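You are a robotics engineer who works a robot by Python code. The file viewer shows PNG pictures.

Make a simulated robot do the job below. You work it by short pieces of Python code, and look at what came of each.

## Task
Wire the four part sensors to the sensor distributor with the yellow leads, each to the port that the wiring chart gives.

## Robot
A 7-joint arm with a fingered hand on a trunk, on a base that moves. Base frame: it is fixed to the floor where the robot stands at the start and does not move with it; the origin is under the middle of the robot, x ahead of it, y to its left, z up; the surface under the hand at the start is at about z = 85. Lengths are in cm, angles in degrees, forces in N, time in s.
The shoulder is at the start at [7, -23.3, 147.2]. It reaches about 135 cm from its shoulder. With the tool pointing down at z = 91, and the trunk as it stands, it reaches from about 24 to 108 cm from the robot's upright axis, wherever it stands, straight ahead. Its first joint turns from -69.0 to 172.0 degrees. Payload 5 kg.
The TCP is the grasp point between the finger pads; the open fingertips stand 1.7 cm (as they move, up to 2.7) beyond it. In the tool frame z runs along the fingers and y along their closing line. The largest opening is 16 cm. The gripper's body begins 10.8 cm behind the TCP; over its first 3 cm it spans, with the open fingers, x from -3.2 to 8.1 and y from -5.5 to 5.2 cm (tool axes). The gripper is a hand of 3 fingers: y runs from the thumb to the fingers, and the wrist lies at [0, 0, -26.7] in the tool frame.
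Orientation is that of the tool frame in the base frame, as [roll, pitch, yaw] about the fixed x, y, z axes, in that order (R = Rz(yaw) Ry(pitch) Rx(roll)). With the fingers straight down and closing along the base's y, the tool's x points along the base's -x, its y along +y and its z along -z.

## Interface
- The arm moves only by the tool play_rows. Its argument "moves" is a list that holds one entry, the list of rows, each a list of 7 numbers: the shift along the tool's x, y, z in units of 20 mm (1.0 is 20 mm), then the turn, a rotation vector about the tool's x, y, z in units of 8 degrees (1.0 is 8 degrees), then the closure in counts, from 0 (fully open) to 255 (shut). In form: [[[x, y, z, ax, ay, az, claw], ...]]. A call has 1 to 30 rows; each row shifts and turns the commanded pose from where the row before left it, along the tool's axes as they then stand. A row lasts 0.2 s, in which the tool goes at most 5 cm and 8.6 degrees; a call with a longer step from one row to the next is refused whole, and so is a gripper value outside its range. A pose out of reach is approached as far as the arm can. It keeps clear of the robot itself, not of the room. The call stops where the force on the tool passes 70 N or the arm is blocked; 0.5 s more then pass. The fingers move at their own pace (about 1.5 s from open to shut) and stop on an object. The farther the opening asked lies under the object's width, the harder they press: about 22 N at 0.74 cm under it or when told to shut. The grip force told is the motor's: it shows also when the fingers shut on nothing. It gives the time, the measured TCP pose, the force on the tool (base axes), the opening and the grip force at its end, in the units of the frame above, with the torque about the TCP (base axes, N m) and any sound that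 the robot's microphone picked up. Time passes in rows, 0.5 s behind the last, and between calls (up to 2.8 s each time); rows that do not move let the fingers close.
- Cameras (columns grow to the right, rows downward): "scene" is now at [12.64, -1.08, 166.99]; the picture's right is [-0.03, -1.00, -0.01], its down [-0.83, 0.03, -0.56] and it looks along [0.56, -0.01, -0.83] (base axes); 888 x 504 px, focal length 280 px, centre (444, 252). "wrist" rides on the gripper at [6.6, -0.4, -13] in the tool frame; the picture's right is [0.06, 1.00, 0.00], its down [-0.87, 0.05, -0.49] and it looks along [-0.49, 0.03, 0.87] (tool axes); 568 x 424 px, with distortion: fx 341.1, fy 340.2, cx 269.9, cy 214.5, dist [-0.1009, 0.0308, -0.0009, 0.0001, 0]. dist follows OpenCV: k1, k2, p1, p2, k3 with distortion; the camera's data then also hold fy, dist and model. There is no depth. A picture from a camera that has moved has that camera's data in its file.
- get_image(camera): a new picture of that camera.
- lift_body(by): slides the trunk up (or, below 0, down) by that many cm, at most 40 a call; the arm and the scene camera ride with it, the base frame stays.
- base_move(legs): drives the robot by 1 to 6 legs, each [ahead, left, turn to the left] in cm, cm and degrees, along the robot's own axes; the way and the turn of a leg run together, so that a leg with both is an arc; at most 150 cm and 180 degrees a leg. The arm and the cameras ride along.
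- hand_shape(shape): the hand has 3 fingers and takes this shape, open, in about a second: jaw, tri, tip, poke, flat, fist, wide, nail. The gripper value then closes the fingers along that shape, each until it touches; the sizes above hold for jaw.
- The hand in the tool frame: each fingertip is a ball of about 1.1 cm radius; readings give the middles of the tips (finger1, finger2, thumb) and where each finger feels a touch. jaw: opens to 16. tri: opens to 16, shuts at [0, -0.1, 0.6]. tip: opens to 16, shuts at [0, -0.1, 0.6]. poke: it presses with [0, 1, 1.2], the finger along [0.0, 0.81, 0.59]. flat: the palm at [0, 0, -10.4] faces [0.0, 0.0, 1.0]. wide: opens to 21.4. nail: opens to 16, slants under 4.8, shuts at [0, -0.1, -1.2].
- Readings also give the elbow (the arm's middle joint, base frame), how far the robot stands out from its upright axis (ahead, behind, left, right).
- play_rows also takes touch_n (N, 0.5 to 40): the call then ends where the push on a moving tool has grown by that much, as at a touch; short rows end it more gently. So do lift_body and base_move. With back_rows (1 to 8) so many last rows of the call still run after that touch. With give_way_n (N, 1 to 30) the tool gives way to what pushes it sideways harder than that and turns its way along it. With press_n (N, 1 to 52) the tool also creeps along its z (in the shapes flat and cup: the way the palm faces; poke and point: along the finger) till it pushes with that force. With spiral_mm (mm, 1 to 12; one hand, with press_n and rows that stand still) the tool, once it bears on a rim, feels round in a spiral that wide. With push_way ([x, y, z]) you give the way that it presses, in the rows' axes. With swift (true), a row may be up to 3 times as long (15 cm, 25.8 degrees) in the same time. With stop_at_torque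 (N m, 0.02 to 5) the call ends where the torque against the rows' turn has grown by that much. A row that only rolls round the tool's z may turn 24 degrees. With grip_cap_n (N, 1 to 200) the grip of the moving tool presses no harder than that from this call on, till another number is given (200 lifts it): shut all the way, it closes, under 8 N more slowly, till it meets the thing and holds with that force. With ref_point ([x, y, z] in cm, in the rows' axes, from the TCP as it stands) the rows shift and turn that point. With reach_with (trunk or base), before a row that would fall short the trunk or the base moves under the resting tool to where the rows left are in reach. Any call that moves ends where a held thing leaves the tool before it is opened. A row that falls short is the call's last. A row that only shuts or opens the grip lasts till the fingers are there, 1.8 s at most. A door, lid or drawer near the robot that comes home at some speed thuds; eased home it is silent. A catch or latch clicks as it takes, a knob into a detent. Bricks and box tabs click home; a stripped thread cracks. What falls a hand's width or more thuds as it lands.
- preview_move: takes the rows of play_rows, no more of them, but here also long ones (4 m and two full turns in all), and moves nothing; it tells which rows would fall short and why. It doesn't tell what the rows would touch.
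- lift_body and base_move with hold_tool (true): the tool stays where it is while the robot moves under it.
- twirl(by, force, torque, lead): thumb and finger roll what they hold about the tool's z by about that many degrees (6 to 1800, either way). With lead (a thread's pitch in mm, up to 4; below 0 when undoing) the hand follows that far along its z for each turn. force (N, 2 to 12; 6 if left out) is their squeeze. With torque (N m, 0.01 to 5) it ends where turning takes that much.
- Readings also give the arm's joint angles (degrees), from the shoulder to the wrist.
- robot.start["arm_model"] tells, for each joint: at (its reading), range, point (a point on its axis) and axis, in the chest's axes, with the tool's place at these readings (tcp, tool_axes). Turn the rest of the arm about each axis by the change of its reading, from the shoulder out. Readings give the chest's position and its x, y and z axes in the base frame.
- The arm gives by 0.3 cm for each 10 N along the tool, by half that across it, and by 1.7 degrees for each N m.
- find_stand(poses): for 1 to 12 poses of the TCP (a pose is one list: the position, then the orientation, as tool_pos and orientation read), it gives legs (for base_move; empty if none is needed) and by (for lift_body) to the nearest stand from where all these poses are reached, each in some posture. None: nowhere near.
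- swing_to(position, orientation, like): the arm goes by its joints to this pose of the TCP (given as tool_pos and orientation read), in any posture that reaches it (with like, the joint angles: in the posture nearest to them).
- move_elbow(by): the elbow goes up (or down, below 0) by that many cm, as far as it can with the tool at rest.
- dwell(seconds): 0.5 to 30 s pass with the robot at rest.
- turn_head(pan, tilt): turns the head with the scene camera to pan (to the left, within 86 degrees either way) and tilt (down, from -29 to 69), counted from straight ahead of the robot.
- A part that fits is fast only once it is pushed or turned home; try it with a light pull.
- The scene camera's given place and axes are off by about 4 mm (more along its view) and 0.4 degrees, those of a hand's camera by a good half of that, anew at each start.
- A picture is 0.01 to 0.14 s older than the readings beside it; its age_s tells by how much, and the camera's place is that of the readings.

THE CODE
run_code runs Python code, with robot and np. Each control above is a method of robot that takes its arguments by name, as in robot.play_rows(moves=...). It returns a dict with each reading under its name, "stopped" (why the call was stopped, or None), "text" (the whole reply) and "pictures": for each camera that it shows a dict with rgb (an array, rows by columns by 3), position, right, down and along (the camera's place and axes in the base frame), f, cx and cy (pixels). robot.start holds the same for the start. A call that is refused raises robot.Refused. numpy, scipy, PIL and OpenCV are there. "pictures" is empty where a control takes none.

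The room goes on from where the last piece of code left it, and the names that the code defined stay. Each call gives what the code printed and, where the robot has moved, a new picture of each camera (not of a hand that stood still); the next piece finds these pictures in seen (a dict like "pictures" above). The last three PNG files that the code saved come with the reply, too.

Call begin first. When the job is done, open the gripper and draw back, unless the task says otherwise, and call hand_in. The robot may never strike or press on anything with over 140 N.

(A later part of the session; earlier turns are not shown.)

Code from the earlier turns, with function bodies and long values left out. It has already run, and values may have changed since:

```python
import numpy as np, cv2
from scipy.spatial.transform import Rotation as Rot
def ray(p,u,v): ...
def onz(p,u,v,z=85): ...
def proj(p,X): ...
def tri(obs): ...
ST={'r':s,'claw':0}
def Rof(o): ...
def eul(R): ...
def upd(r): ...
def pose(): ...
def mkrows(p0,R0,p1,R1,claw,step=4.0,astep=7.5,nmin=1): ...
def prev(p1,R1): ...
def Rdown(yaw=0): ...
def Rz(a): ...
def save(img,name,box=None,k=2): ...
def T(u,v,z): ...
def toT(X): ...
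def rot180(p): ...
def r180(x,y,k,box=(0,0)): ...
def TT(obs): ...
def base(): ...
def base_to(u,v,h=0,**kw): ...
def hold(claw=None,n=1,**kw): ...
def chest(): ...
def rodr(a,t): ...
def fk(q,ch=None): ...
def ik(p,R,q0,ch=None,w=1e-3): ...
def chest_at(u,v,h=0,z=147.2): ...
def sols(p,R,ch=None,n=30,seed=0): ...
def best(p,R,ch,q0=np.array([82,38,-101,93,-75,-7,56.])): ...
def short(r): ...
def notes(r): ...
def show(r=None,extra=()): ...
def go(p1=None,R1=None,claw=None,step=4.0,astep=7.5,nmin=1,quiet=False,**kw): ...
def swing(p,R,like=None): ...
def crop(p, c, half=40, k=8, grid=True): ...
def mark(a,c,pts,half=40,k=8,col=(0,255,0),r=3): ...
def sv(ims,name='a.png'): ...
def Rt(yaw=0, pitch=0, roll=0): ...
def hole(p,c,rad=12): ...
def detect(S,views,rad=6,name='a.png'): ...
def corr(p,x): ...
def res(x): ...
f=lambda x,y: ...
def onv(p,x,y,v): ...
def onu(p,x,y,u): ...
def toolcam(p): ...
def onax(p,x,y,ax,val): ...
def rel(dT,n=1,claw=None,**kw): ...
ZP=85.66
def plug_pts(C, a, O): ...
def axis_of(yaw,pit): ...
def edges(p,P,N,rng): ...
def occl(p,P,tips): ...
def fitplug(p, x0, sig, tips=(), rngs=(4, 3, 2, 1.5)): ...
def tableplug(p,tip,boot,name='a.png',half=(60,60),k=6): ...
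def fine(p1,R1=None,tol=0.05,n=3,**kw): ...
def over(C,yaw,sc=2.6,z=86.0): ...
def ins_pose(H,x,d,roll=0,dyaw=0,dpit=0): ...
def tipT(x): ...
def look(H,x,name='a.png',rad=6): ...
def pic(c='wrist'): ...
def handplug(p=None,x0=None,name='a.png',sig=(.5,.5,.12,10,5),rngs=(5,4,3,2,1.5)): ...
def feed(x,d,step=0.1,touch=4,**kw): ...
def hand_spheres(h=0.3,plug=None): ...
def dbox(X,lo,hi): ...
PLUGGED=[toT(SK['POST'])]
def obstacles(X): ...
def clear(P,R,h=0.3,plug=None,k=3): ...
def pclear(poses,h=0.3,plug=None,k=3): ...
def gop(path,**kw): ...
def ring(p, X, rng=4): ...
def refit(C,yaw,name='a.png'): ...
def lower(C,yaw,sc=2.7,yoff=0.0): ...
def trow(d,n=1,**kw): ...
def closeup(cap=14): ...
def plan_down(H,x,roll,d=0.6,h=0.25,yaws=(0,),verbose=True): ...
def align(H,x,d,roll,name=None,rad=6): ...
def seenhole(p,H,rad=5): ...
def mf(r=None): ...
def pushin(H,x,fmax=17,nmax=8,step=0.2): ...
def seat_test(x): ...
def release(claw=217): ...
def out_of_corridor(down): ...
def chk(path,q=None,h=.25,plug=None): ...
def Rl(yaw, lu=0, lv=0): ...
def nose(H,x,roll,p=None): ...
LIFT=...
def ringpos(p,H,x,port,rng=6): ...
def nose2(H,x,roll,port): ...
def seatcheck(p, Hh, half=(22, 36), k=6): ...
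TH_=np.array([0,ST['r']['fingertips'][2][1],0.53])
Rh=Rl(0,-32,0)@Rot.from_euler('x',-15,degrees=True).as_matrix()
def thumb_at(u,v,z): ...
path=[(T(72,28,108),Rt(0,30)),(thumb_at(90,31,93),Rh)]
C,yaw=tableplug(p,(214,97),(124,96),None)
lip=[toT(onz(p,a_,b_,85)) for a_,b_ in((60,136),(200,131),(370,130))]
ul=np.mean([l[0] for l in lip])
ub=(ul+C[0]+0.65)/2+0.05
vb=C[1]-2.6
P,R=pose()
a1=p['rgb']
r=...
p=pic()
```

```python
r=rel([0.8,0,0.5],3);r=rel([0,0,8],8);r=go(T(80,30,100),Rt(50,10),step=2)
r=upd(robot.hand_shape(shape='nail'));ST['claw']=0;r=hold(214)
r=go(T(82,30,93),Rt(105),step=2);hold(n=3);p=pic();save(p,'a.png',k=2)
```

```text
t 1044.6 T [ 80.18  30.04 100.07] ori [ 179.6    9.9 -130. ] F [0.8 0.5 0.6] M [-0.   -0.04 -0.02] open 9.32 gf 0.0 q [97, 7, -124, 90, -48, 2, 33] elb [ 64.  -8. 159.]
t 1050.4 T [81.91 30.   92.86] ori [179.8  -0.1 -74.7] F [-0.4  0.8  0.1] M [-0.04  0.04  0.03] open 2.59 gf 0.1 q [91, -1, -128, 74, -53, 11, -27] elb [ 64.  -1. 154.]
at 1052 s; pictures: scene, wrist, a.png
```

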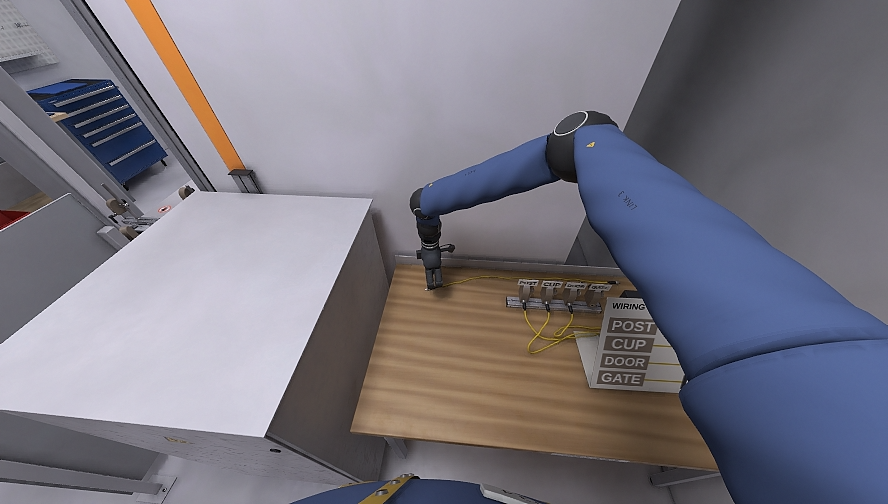

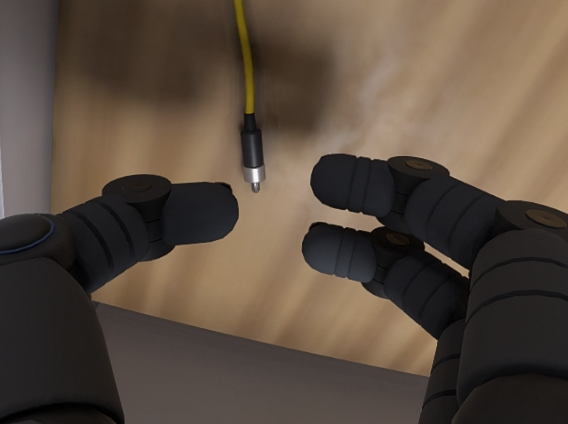

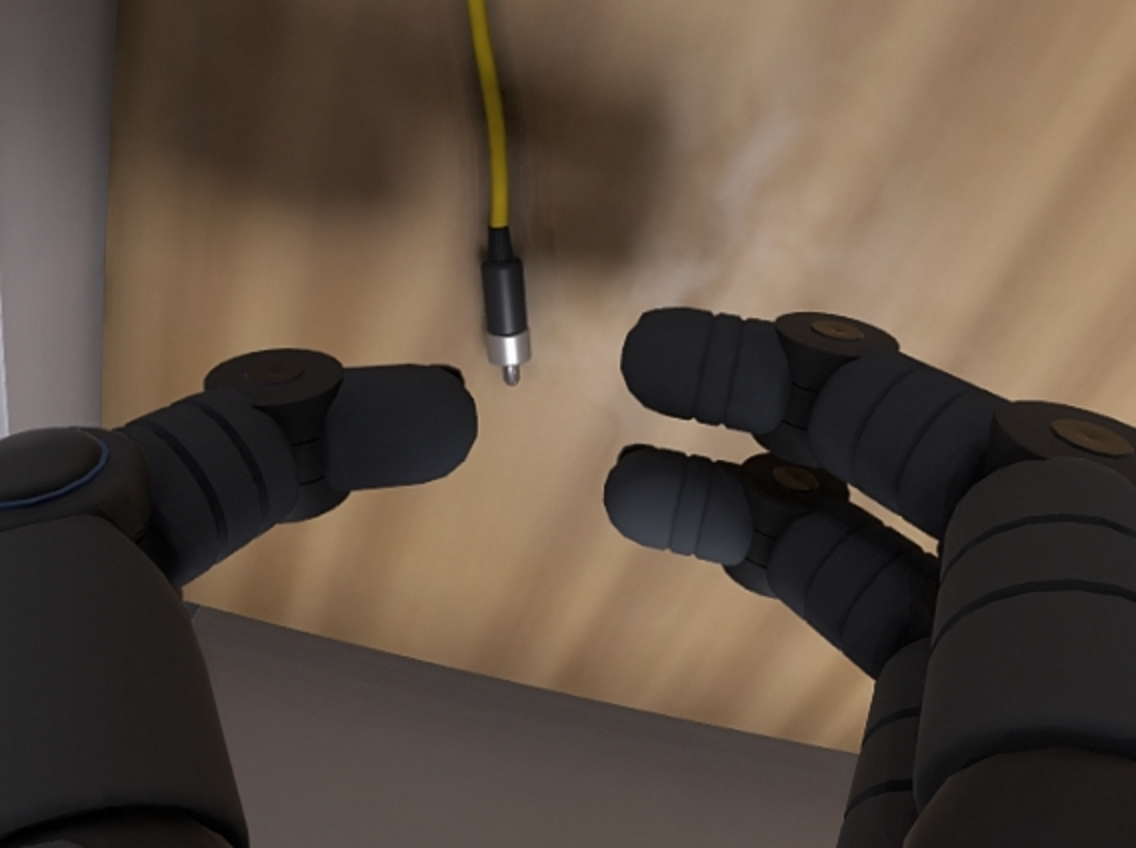

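```python
C,yaw=tableplug(p,(256,193),(249,113),None)
g=C-2.6*axis_of(yaw,0);print(clear(T(g[0],g[1],84.9),Rt(yaw),1.25,k=3))
C,yaw=lower(C,yaw,2.6,0.15)
P,R=pose();ct=R.T@(T(*C)-P)
if -2.74<ct[0]<-2.45 and abs(ct[1]+0.15)<0.3 and not ST['r']['stopped']:
    x=closeup()
```

```text
plug collar [82.4  32.25 85.66] yaw 112.1 err 0.08 len 5.26
[(0.04, 'table', 'f1'), (3.43, 'lip', 'th'), (4.93, 'back', 'th')]
plug [82.22 32.36 85.69] 112.1 err 0.17 in tool [-2.94 -0.26  0.38]
t 1060.1 T [83.17 29.9  85.19] ori [-179.7    0.   -67.7] F [-0.9  0.5 -0.6] M [-0.01  0.01  0.  ] open 2.59 gf 0.1 q [85, -3, -129, 66, -52, 9, -38] elb [ 63.   1. 147.] mean force: [0.0, 0.14, 0.1]
t 1061.6 T [83.15 29.92 84.87] ori [-179.7    0.   -67.7] F [0.2 0.6 0.2] M [-0.01  0.01 -0.02] open 2.59 gf 0.0 q [84, -3, -129, 66, -52, 9, -38] elb [ 64.   1. 147.] mean force: [0.13, 0.12, 0.22]
plug [82.22 32.15 85.7 ] 112.2 err 0.19 in tool [-2.5  -0.29 -0.94]
at 1062 s; pictures: scene, wrist, a.png
```

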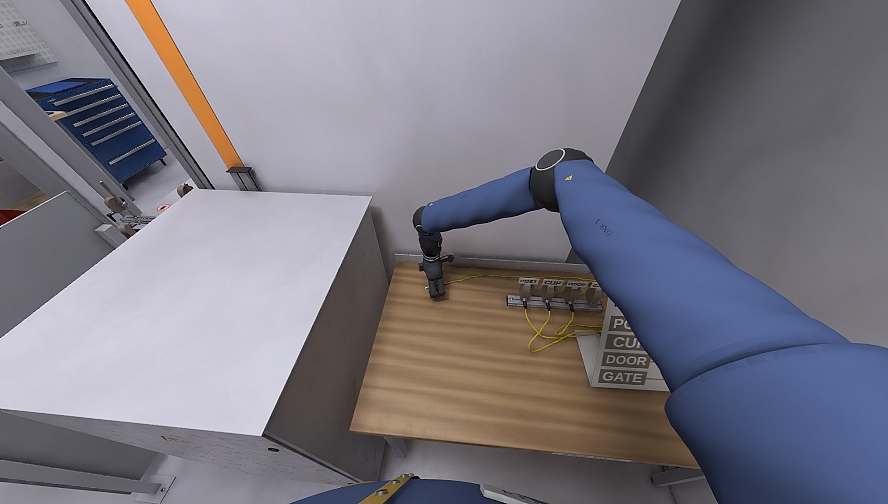

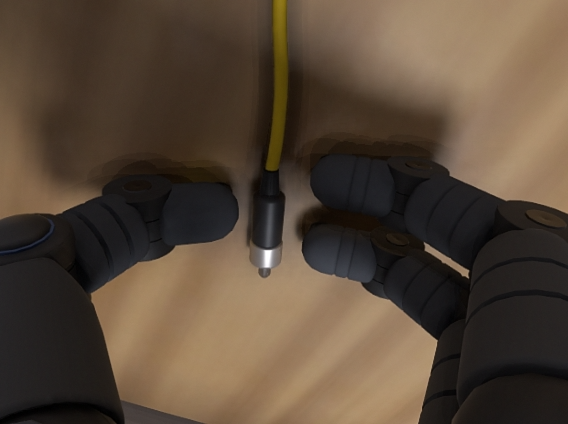

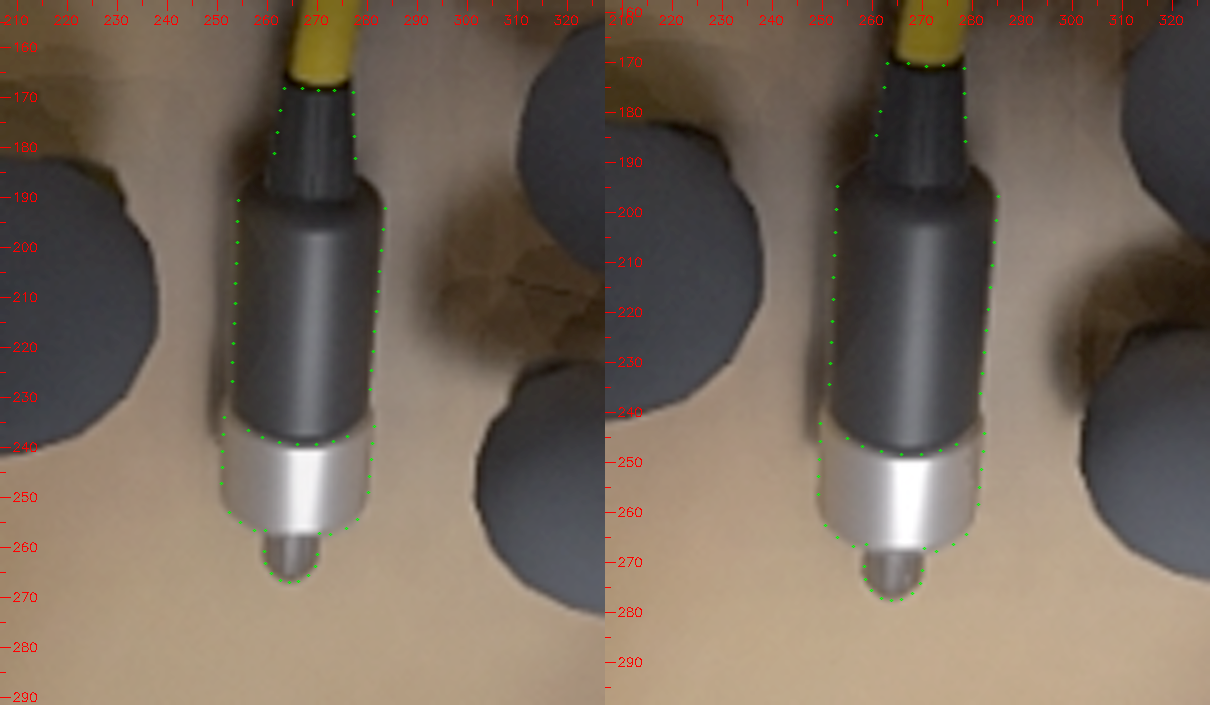

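```python
trow([0.14,0,0]);hold(n=2);r=hold(n=5,press_n=2.5);r=hold(n=2);show()
C,yaw,a=refit(C,yaw,None)
x=closeup()
```

```text
t 1064.6 T [83.21 29.73 84.93] ori [-179.7    0.   -67.7] F [ 0.3 -0.1  2.3] M [-0.04  0.02  0.02] open 2.62 gf 0.0 q [84, -3, -129, 66, -52, 9, -38] elb [ 64.   1. 146.] mean force: [-0.24, -0.49, 2.21] touch: [[1.37, 1.79, -0.16], -, -]
plug [82.38 32.35 85.73] 112.0 err 0.23 in tool [-2.74 -0.35 -0.85]
t 1068.1 T [83.21 29.76 84.89] ori [-179.7    0.   -67.7] F [-0.7  0.5  3.4] M [-0.02  0.04  0.01] open 0.5 gf 13.7 q [84, -3, -129, 65, -52, 9, -38] elb [ 63.   1. 147.] mean force: [-0.85, -0.87, 3.63] touch: [[1.52, 0.5, -0.68], [-1.62, 0.63, -0.95], [0.04, -0.65, -1.14]]
fingertips [[1.5, 1.07, -1.23], [-1.49, 1.33, -1.14], [0.02, -1.49, -1.43]]
t 1070.1 T [83.15 29.68 87.84] ori [-179.6    0.   -67.8] F [-1.   0.2 -0.7] M [0.02 0.02 0.01] open 0.43 gf 14.3 q [87, -2, -128, 68, -53, 9, -38] elb [ 64.  -0. 149.] mean force: [-0.38, 0.04, -0.21] touch: [[1.44, 0.3, -0.84], [-1.56, 0.54, -1.04], [0.04, -0.63, -1.02]]
fingertips [[1.5, 1.07, -1.23], [-1.49, 1.33, -1.14], [0.02, -1.49, -1.43]]
in hand [ -2.63  -0.28  -0.98 182.    -0.33] tip [-3.63 -0.32 -0.99] err 0.19
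at 1070 s; pictures: scene, wrist, a.png
```

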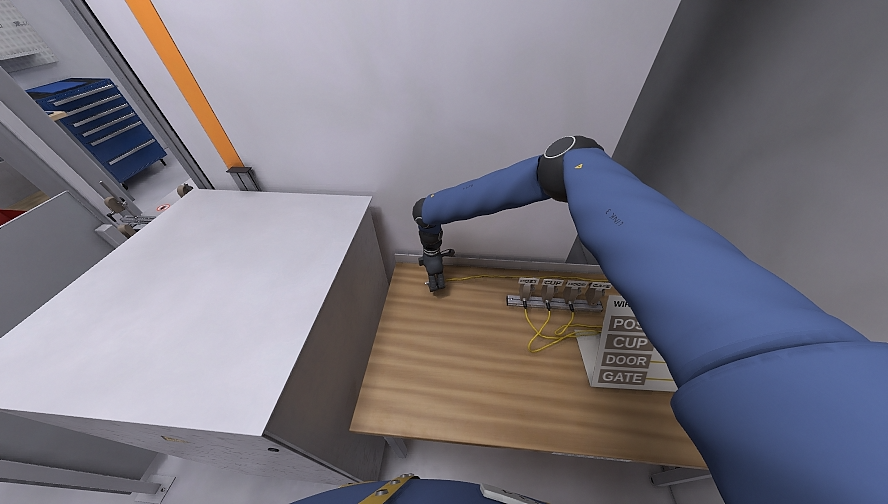

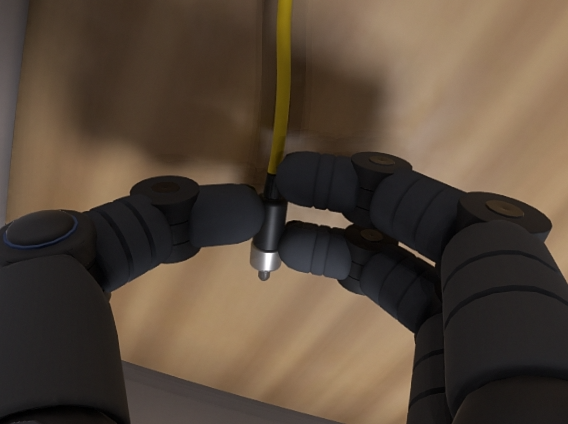

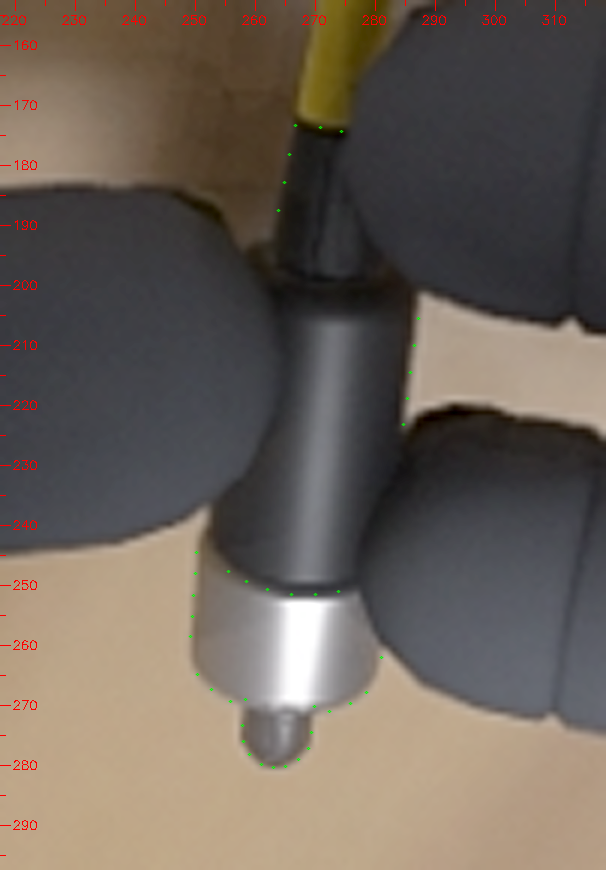

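```python
upd(robot.turn_head(pan=0,tilt=42))
path=[(T(84,33,98),Rl(100,-5,-10))]+LIFT[1:4]
print(pclear([pose()]+path,.25,x))
r=gop(path,step=1.0,astep=3,touch_n=3);hold(n=3);show();save(pic('scene'),'a.png',box=(280,100,760,480),k=2)
if not r['stopped']:
    r=gop([(T(76,34,166),Rl(85,-35,-38)),(T(68,30,169),Rl(30,-44,-27)),(T(65,33,169),Rl(-30,-44,-22))],step=0.6,astep=3,touch_n=3);r=upd(robot.dwell(seconds=3));show()
```

```text
[(2.96, 'table', 'f1'), (5.09, 'lip', 'th'), (5.22, 'back', 'th')]
t 1100.8 T [ 79.81  40.14 149.86] ori [-147.8   34.3  -79.9] F [0.6 0.9 0.1] M [ 0.02 -0.01 -0.02] open 0.34 gf 10.2 q [115, 21, -95, 108, -50, -6, 3] elb [ 57. -22. 177.] mean force: [0.35, -0.32, -0.13] touch: [[1.33, 0.22, -0.42], [-1.6, 0.53, -0.98], [-0.14, -0.57, -0.89]]
t 1120.8 T [ 64.89  32.81 169.11] ori [135.9  24.7 140.2] F [-0.8 -0.9 -0.7] M [-0.03  0.02 -0.01] open 0.3 gf 10.7 q [140, 21, -89, 121, -70, 0, 139] elb [ 43. -21. 196.] mean force: [0.06, -0.01, -0.57] touch: [[1.37, 0.33, -0.42], [-1.59, 0.51, -0.95], [-0.11, -0.66, -0.81]]
at 1121 s; pictures: scene, wrist, a.png
```

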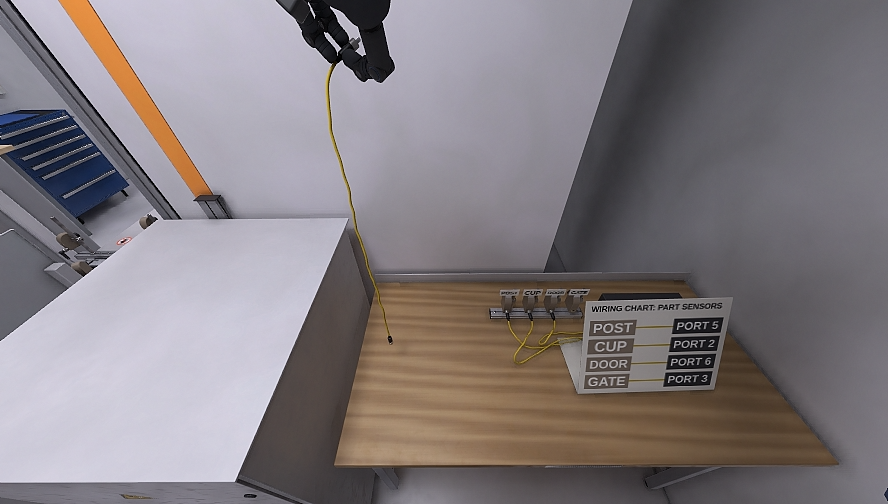

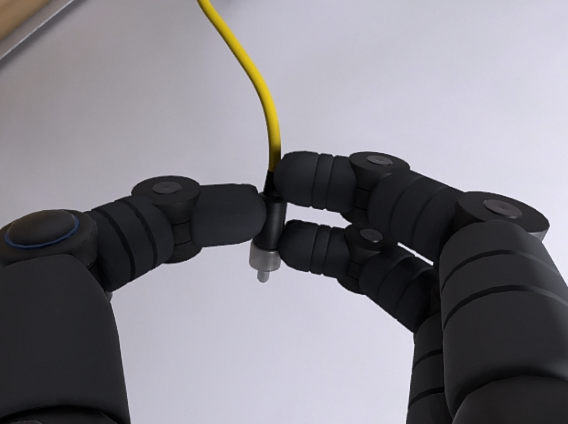

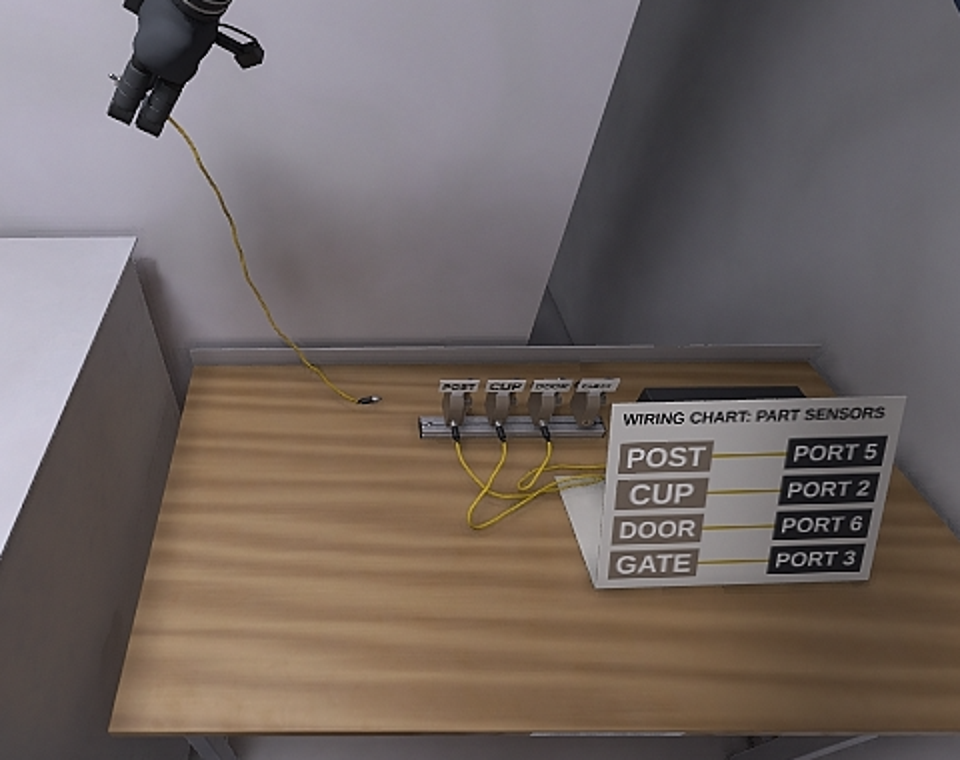

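```python
path=[(T(66,26,163),Rl(-35,-38,-20)),(T(66,8,150),Rl(-42,-28,-12)),(T(68,-10,133),Rl(-45,-14,-5)),(T(72,-22,117),Rl(-45,-3,0))]
r=gop(path,step=0.8,astep=3,touch_n=3);hold(n=2);show()
```

```text
t 1159.0 T [ 71.81 -21.84 116.79] ori [178.    2.2 135. ] F [ 0.3 -0.9  0.1] M [ 0.03 -0.04  0.02] open 0.3 gf 10.5 q [113, 56, -123, 112, -71, 4, 98] elb [ 40. -50. 165.] mean force: [0.02, 0.4, -0.18] touch: [[1.41, 0.27, -0.27], [-1.59, 0.48, -0.9], [-0.09, -0.63, -0.78]]
at 1159 s; pictures: scene, wrist
```

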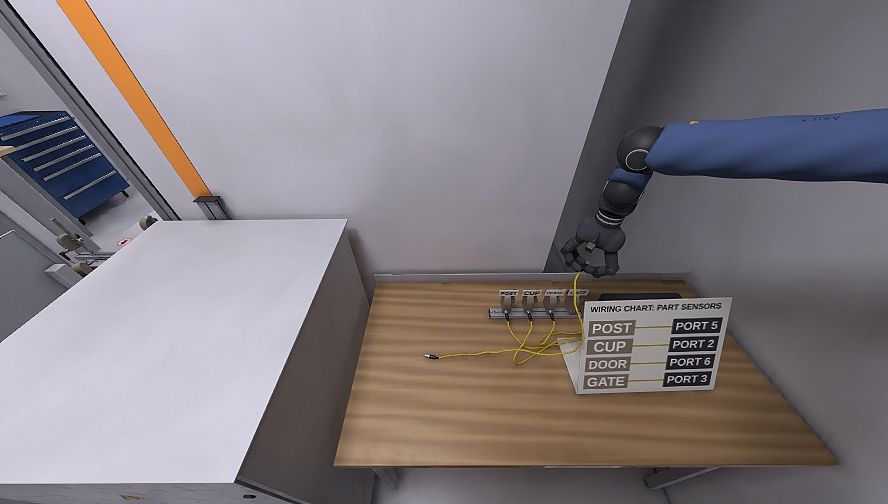

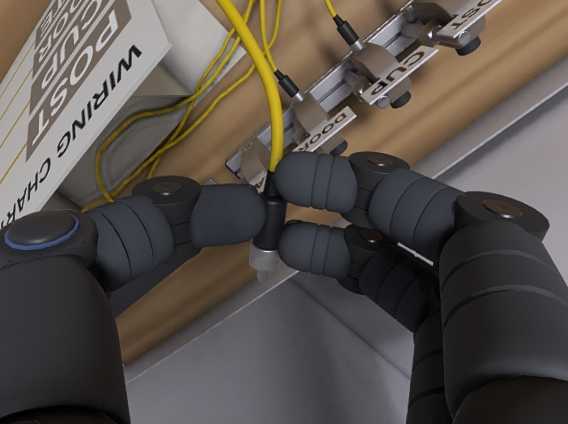

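```python
r=go(T(73,-32,111),Rl(-35,4,-4),step=0.8,astep=3,touch_n=3)
r=base_to(1,8,0,hold_tool=True);hold(n=2);upd(robot.turn_head(pan=0,tilt=48))
x=handplug(x0=np.array([-2.7,-0.33,-1.0,182.5,-5]),rngs=(2,2,1.5),name='b.png',sig=(.3,.3,.06,4,2))
H=T(75.9,-50.87,91.35)
for roll in(-15,-18,-21):
    print(roll,'in',clear(*ins_pose(H,x,-1.0,roll),0.2,None,4),'open',clear(*ins_pose(H,x,-1.0,roll),1.0,None,4))
roll=-18
down=plan_down(H,x,roll,d=0.8);chk(down[:4],plug=x)
```

```text
t 1164.1 T [ 72.87 -32.   111.05] ori [178.9  -6.  144.8] F [-0.3  0.5 -0.7] M [ 0.    0.   -0.02] open 0.3 gf 10.4 q [110, 58, -127, 98, -69, 13, 72] elb [ 39. -51. 163.] touch: [[1.37, 0.33, -0.34], [-1.57, 0.52, -0.94], [-0.09, -0.63, -0.59]]
base (array([0.69, 7.78]), -0.5) None
in hand [ -2.67  -0.31  -0.97 182.5   -5.02] tip [-3.67 -0.35 -1.06] err 0.1
-15 in [(0.01, 'dist', 'f2'), (0.07, 'cap1', 'th'), (0.62, 'plug-46', 'f2'), (1.47, 'plug-60', 'th')] open [(0.03, 'cap1', 'th'), (0.04, 'dist', 'f2'), (0.32, 'plug-46', 'f2'), (0.92, 'plug-60', 'th')]
-18 in [(-0.04, 'cap1', 'th'), (0.01, 'dist', 'f2'), (0.8, 'plug-46', 'f2'), (1.12, 'plug-60', 'th')] open [(0.01, 'cap1', 'th'), (0.04, 'dist', 'f2'), (0.51, 'plug-46', 'f2'), (0.55, 'plug-60', 'th')]
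-21 in [(-0.11, 'cap1', 'th'), (0.01, 'dist', 'f2'), (0.71, 'plug-60', 'th'), (0.98, 'plug-46', 'f2')] open [(0.0, 'cap1', 'th'), (0.08, 'dist', 'f2'), (0.19, 'plug-60', 'th'), (0.7, 'plug-46', 'f2')]
1.2 [ 1.45 70.5  -8.    0.  ]
3 [  2.02  70.   -16.     0.  ]
5.5 [  2.09  70.   -22.     0.  ]
8 [  2.08  70.25 -22.     0.  ]
12 [  2.13  70.25 -14.     0.  ]
18 [  2.15  70.25 -10.     0.  ]
[(0.78, 'plug-46', 'f2'), (0.9, 'dist', 'pin'), (1.03, 'gus-56', 'cam'), (1.09, 'plug-60', 'th')]
   [ 70. -50. 109.] 13 [ 106.   58. -134.   79.  -71.   36.   16.] [ 40. -62. 161.]
   [ 70. -50. 103.] 14 [  99.   54. -133.   73.  -70.   38.   14.] [ 43. -59. 157.]
   [ 70. -50.  99.] 10 [  93.   45. -137.   61.  -74.   47.    9.] [ 49. -54. 154.]
   [ 70. -50.  96.] 11 [  90.   45. -136.   59.  -73.   47.    9.] [ 50. -54. 152.]
[(2.1, 'chart', 'cam'), (2.3, 'dist', 'pin'), (4.4, 'gus-56', 'th')]
at 1168 s; pictures: scene, wrist, b.png
```

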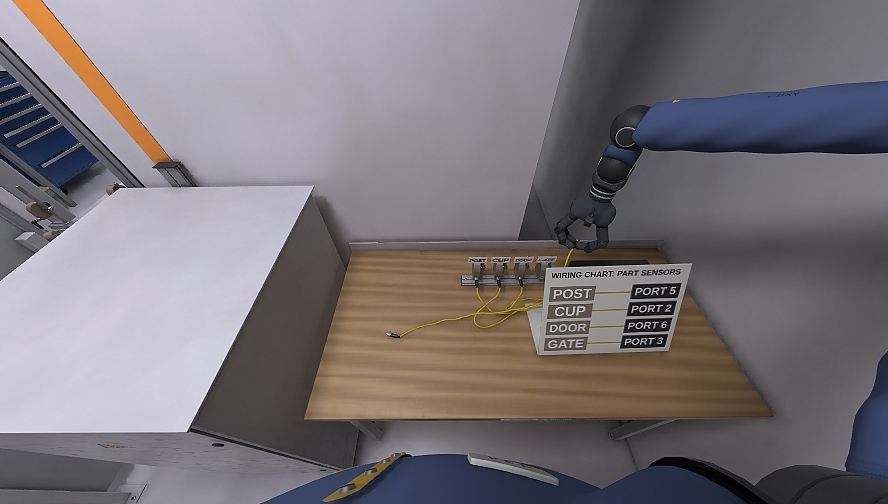

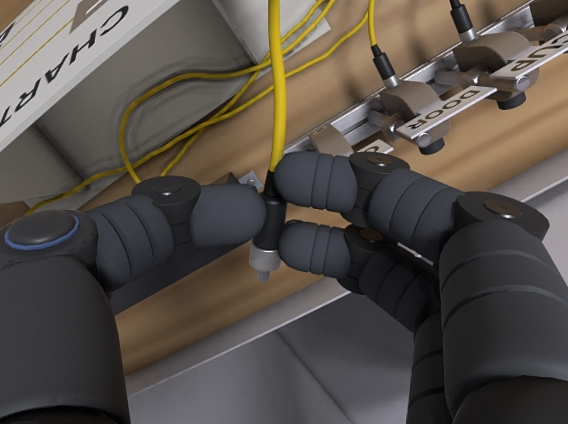

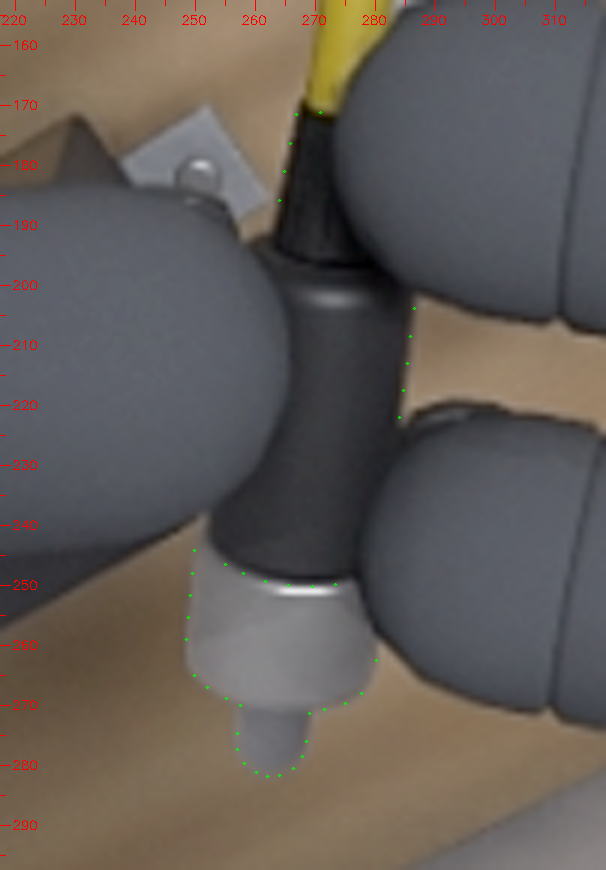

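```python
roll=-16;x[4]=-5.5
down=plan_down(H,x,roll,d=0.8,verbose=False)
r=gop(down,step=0.7,astep=3,touch_n=3);hold(n=3);show()
p,a=look(H,x)
```

```text
[(0.67, 'plug-46', 'f2'), (0.9, 'dist', 'pin'), (1.25, 'gus-56', 'cam'), (1.33, 'plug-60', 'th')]
t 1188.6 T [ 71.32 -50.53  90.81] ori [ 163.9   -4.6 -175.7] F [-0.5 -0.8 -0.9] M [-0.    0.02  0.01] open 0.29 gf 12.2 q [84, 60, -120, 77, -55, 21, 16] elb [ 39. -62. 150.] mean force: [0.51, -0.46, 0.14] touch: [[1.32, 0.34, -0.28], [-1.58, 0.51, -0.87], [-0.07, -0.6, -0.69]]
hole seen at [ 75.9  -50.78  91.28] expected [ 75.9  -50.87  91.35]
tip [ 75.09 -50.89  91.44]
at 1189 s; pictures: scene, wrist, a.png
```

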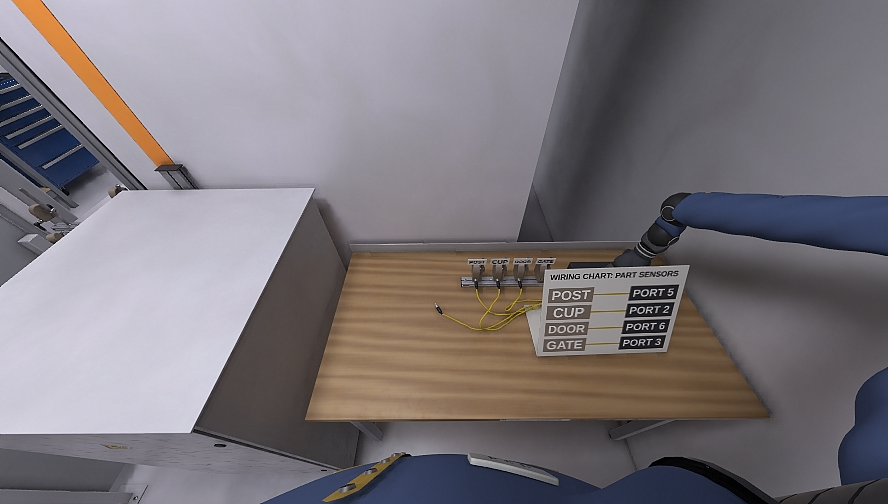

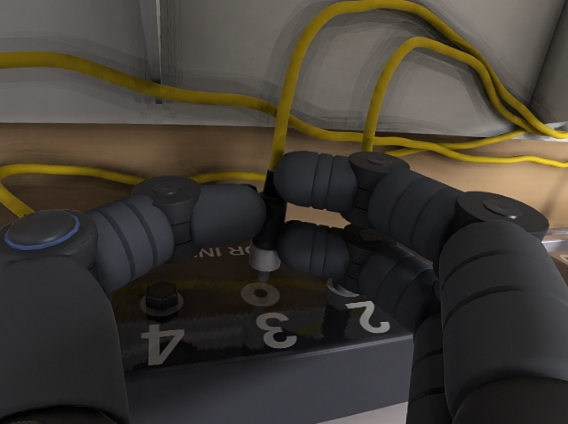

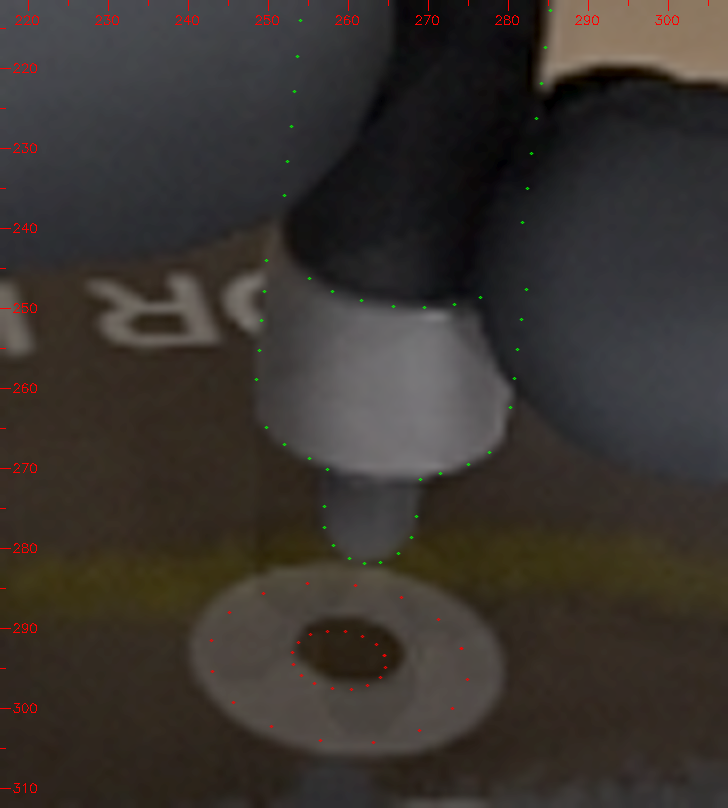

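```python
x=handplug(p,x0=x,name=None,sig=(.2,.2,.05,3,1.0),rngs=(2,1.5,1.5));x[4]=min(x[4],-5.5)
H=nose2(T(75.9,-50.82,91.33),x,roll,True)
```

```text
in hand [ -2.7   -0.31  -0.96 182.35  -5.52] tip [-3.69 -0.35 -1.06] err 0.21
hole [ 75.9  -50.91  91.43] score 15.0 hole-tip [ 0.67 -0.09 -0.05] F [ 0.2  -0.03 -0.28]
hole [ 75.9  -50.92  91.33] score 14.4 hole-tip [ 0.36  0.04 -0.12] F [ 0.23 -0.06 -0.03]
hole [ 75.9  -50.85  91.44] score 14.6 hole-tip [ 0.15 -0.03  0.13] F [-0.03 -0.23 -0.13]
hole [ 75.9  -50.75  91.22] score 13.4 hole-tip [ 0.25  0.08 -0.26] F [-0.04  0.09 -0.09]
at 1196 s; pictures: scene, wrist, a.png
```

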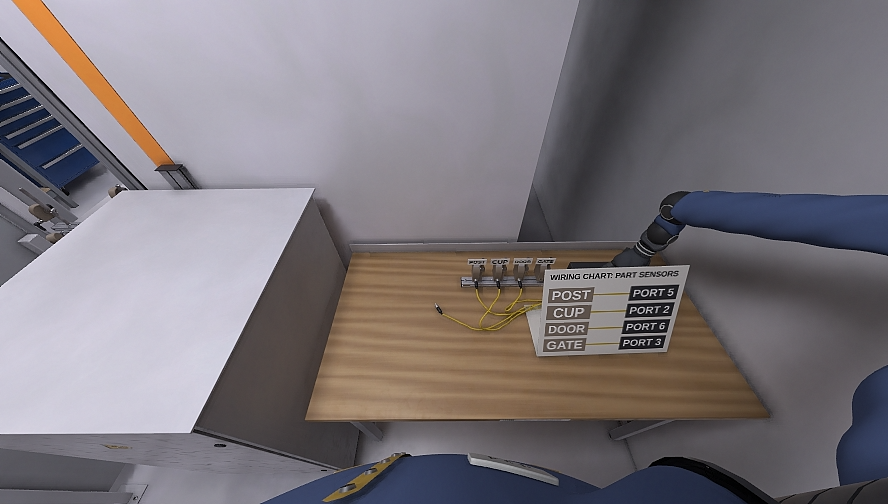

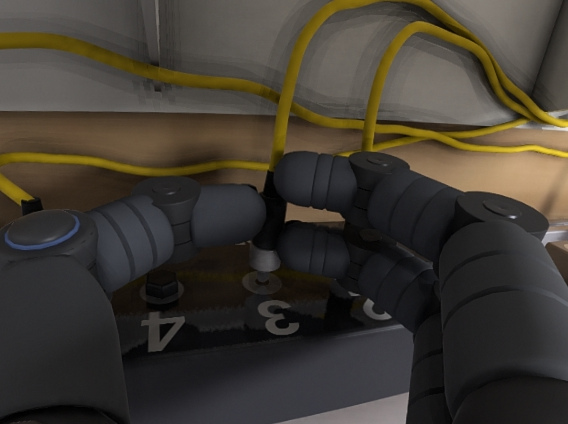

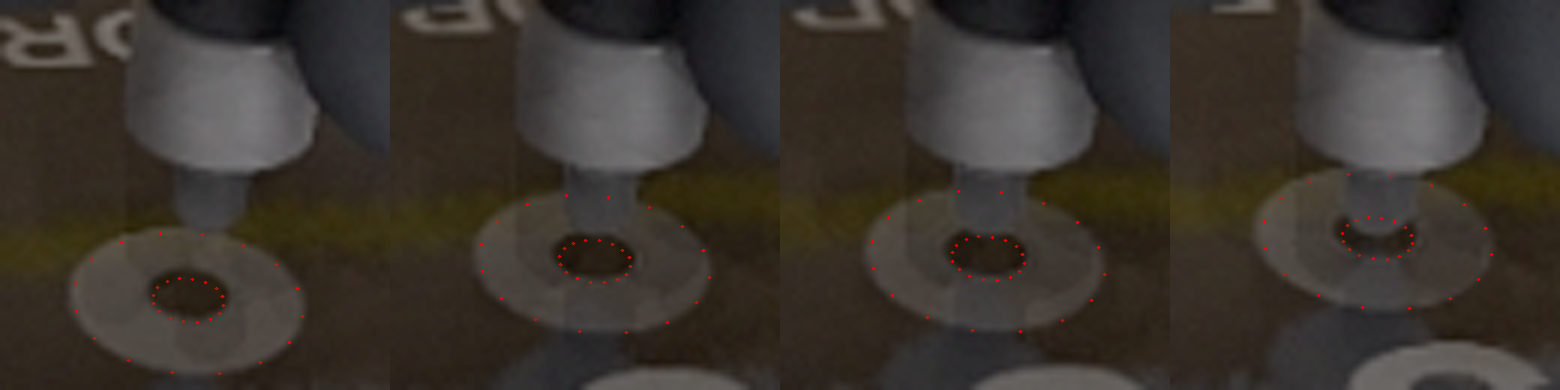

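```python
rel([0.08,0,-0.05]);hold(n=3)
ok=pushin(H,x,fmax=13.5,step=0.18,nmax=10)
if ok:
    seat_test(x);release(220);PLUGGED.append(np.array([75.9,-50.85,91.35]));hold(n=2);p=pic();save(rot180(p),'b.png',k=2)
```

```text
tip [ 76.08 -51.01  91.33] F [-1.53 -0.1  -0.14] gf 11.9 0.32 [[1.31, 0.23, -0.43], [-1.61, 0.48, -0.9], [-0.14, -0.61, -0.69]] []
tip [ 76.18 -51.    91.33] F [-3.2  -0.11 -0.3 ] gf 14.5 0.22 [[1.18, 0.29, -0.28], [-1.6, 0.48, -0.79], [-0.15, -0.57, -0.6]] []
tip [ 76.37 -51.    91.41] F [-4.6  -0.17  0.72] gf 13.8 0.22 [[1.3, 0.29, -0.41], [-1.62, 0.54, -0.9], [-0.16, -0.64, -0.58]] []
tip [ 76.35 -50.84  91.34] F [-7.39 -0.55  1.2 ] gf 14.3 0.22 [[1.29, 0.3, -0.27], [-1.56, 0.42, -0.88], [-0.26, -0.6, -0.56]] []
tip [ 76.42 -50.87  91.32] F [-9.21 -0.26  0.65] gf 13.7 0.21 [[1.23, 0.39, -0.26], [-1.61, 0.5, -0.82], [-0.16, -0.64, -0.68]] []
tip [ 76.76 -50.89  91.26] F [-8.75  0.1   0.91] gf 14.0 0.21 [[1.19, 0.31, -0.27], [-1.56, 0.54, -0.85], [-0.13, -0.59, -0.56]] []
tip [ 76.71 -50.99  91.34] F [-9.07  0.43 -0.04] gf 13.9 0.18 [[1.23, 0.31, -0.31], [-1.55, 0.56, -0.84], [-0.21, -0.62, -0.51]] ['heard: snap']
seat [ 77.05 -50.97  91.38] [-9.51  0.77  0.52] []
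pull [ 77.05 -50.96  91.4 ] [-3.92 -1.16 -0.8 ] []
pull [ 77.04 -50.95  91.41] [-2.05 -0.08 -0.19] []
pull [ 77.01 -50.96  91.41] [ 1.91 -0.08 -0.44] []
pull [ 76.9  -50.91  91.36] [ 5.11  0.05 -0.7 ] []
rest [ 76.92 -50.92  91.35] [-3.14  0.59  0.06]
t 1218.6 T [ 73.27 -50.51  90.97] ori [ 163.9   -4.4 -176.1] F [-2.3  1.2  0. ] M [ 0.   -0.09  0.09] open 2.25 gf 0.1 q [84, 58, -120, 74, -56, 22, 16] elb [ 40. -61. 150.] mean force: [-1.37, -0.14, 0.25] touch: [-, [-2.65, 5.11, -2.75], -]
t 1221.1 T [ 73.24 -51.17  93.16] ori [ 163.9   -4.6 -176.2] F [-0.7  0.   0.2] M [ 0.   -0.02 -0.02] open 2.2 gf 0.1 q [87, 59, -121, 76, -57, 23, 16] elb [ 39. -62. 152.]
at 1222 s; pictures: scene, wrist, a.png, b.png
```

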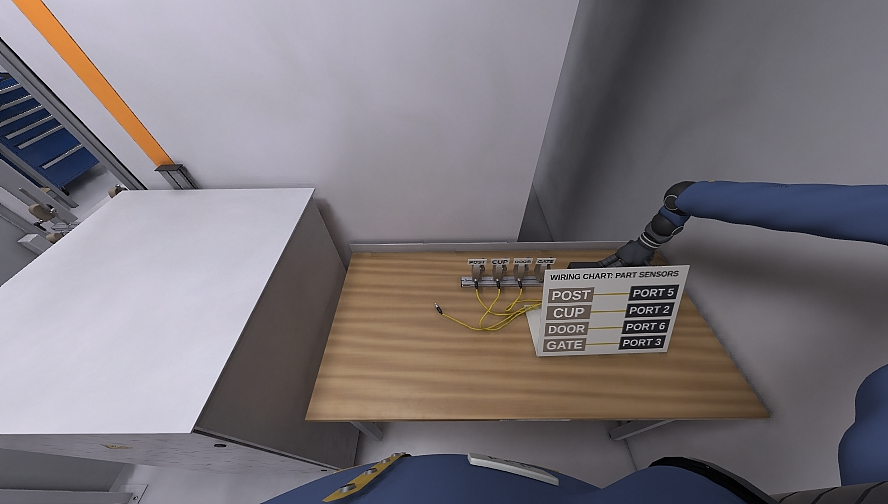

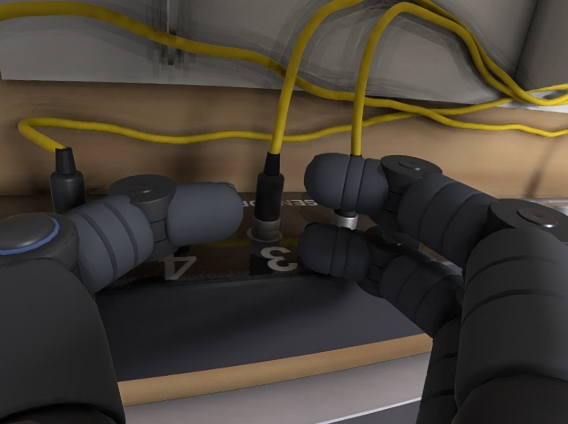

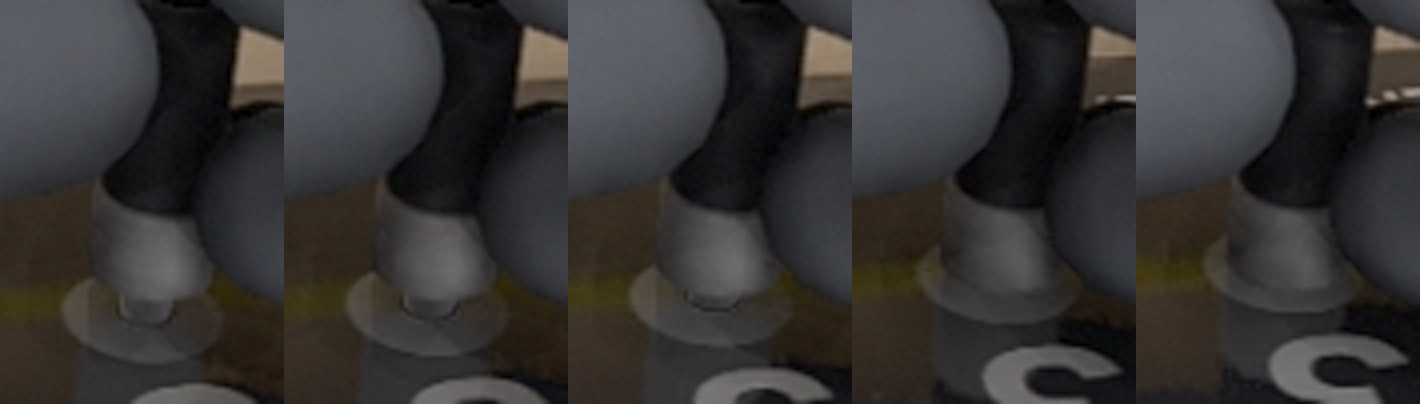

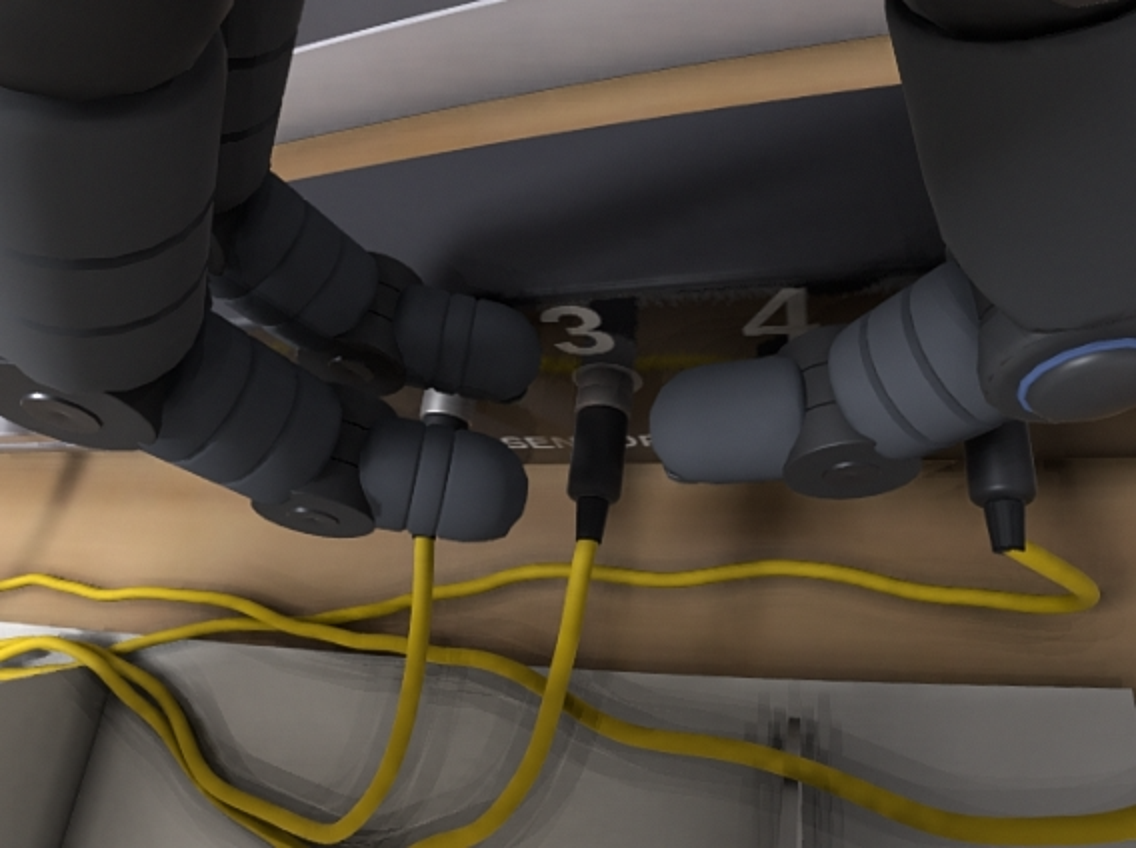

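```python
out_of_corridor(down)
sc_=pic('scene');sv([crop(sc_,(450,312),(50,30),8)],'b.png');A=toT(onz(sc_,435,303.5,ZP));B=toT(onz(sc_,442,314,ZP));print(A,B)
yaw=np.degrees(np.arctan2(*(A-B)[1::-1]));M=(A+B)/2;print(M,yaw)
path=[(T(70,-12,118),Rt(10)),(T(M[0],M[1],106),Rt(yaw)),(T(M[0],M[1],92),Rt(yaw))]
print(pclear([pose()]+path,1.3))
r=gop(path,claw=214,step=3);hold(n=3);show();p=pic();save(p,'a.png',k=2)
```

```text
[(0.16, 'dist', 'f2'), (1.17, 'cap1', 'th'), (1.97, 'plug-51', 'f2')]
t 1230.1 T [ 71.31 -50.54 108.67] ori [ 163.1  -14.5 -176. ] F [ 0.2 -0.8 -0.8] M [0.02 0.   0.05] open 2.2 gf 0.0 q [102, 58, -126, 78, -76, 31, 15] elb [ 39. -62. 159.]
t 1231.7 T [ 73.93 -47.49 118.05] ori [-179.8    0.   179.9] F [-0.7  0.1 -0.3] M [-0.01  0.    0.  ] open 2.2 gf 0.0 q [113, 62, -123, 98, -77, 8, 34] elb [ 35. -64. 164.]
[68.86 10.33 85.66] [64.53  7.75 85.66]
[66.69  9.04 85.66] 30.692874400073617
[(6.12, 'POST', 'th'), (6.39, 'chart', 'f1'), (7.14, 'table', 'f1')]
t 1240.5 T [66.9   9.08 91.91] ori [ 179.8   -0.1 -149.5] F [-0.3 -0.2 -0.8] M [ 0.04  0.03 -0.03] open 2.51 gf 0.0 q [88, 14, -123, 100, -58, -7, 54] elb [ 63. -26. 152.] mean force: [0.02, -0.22, -0.08]
at 1241 s; pictures: scene, wrist, b.png, a.png
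```

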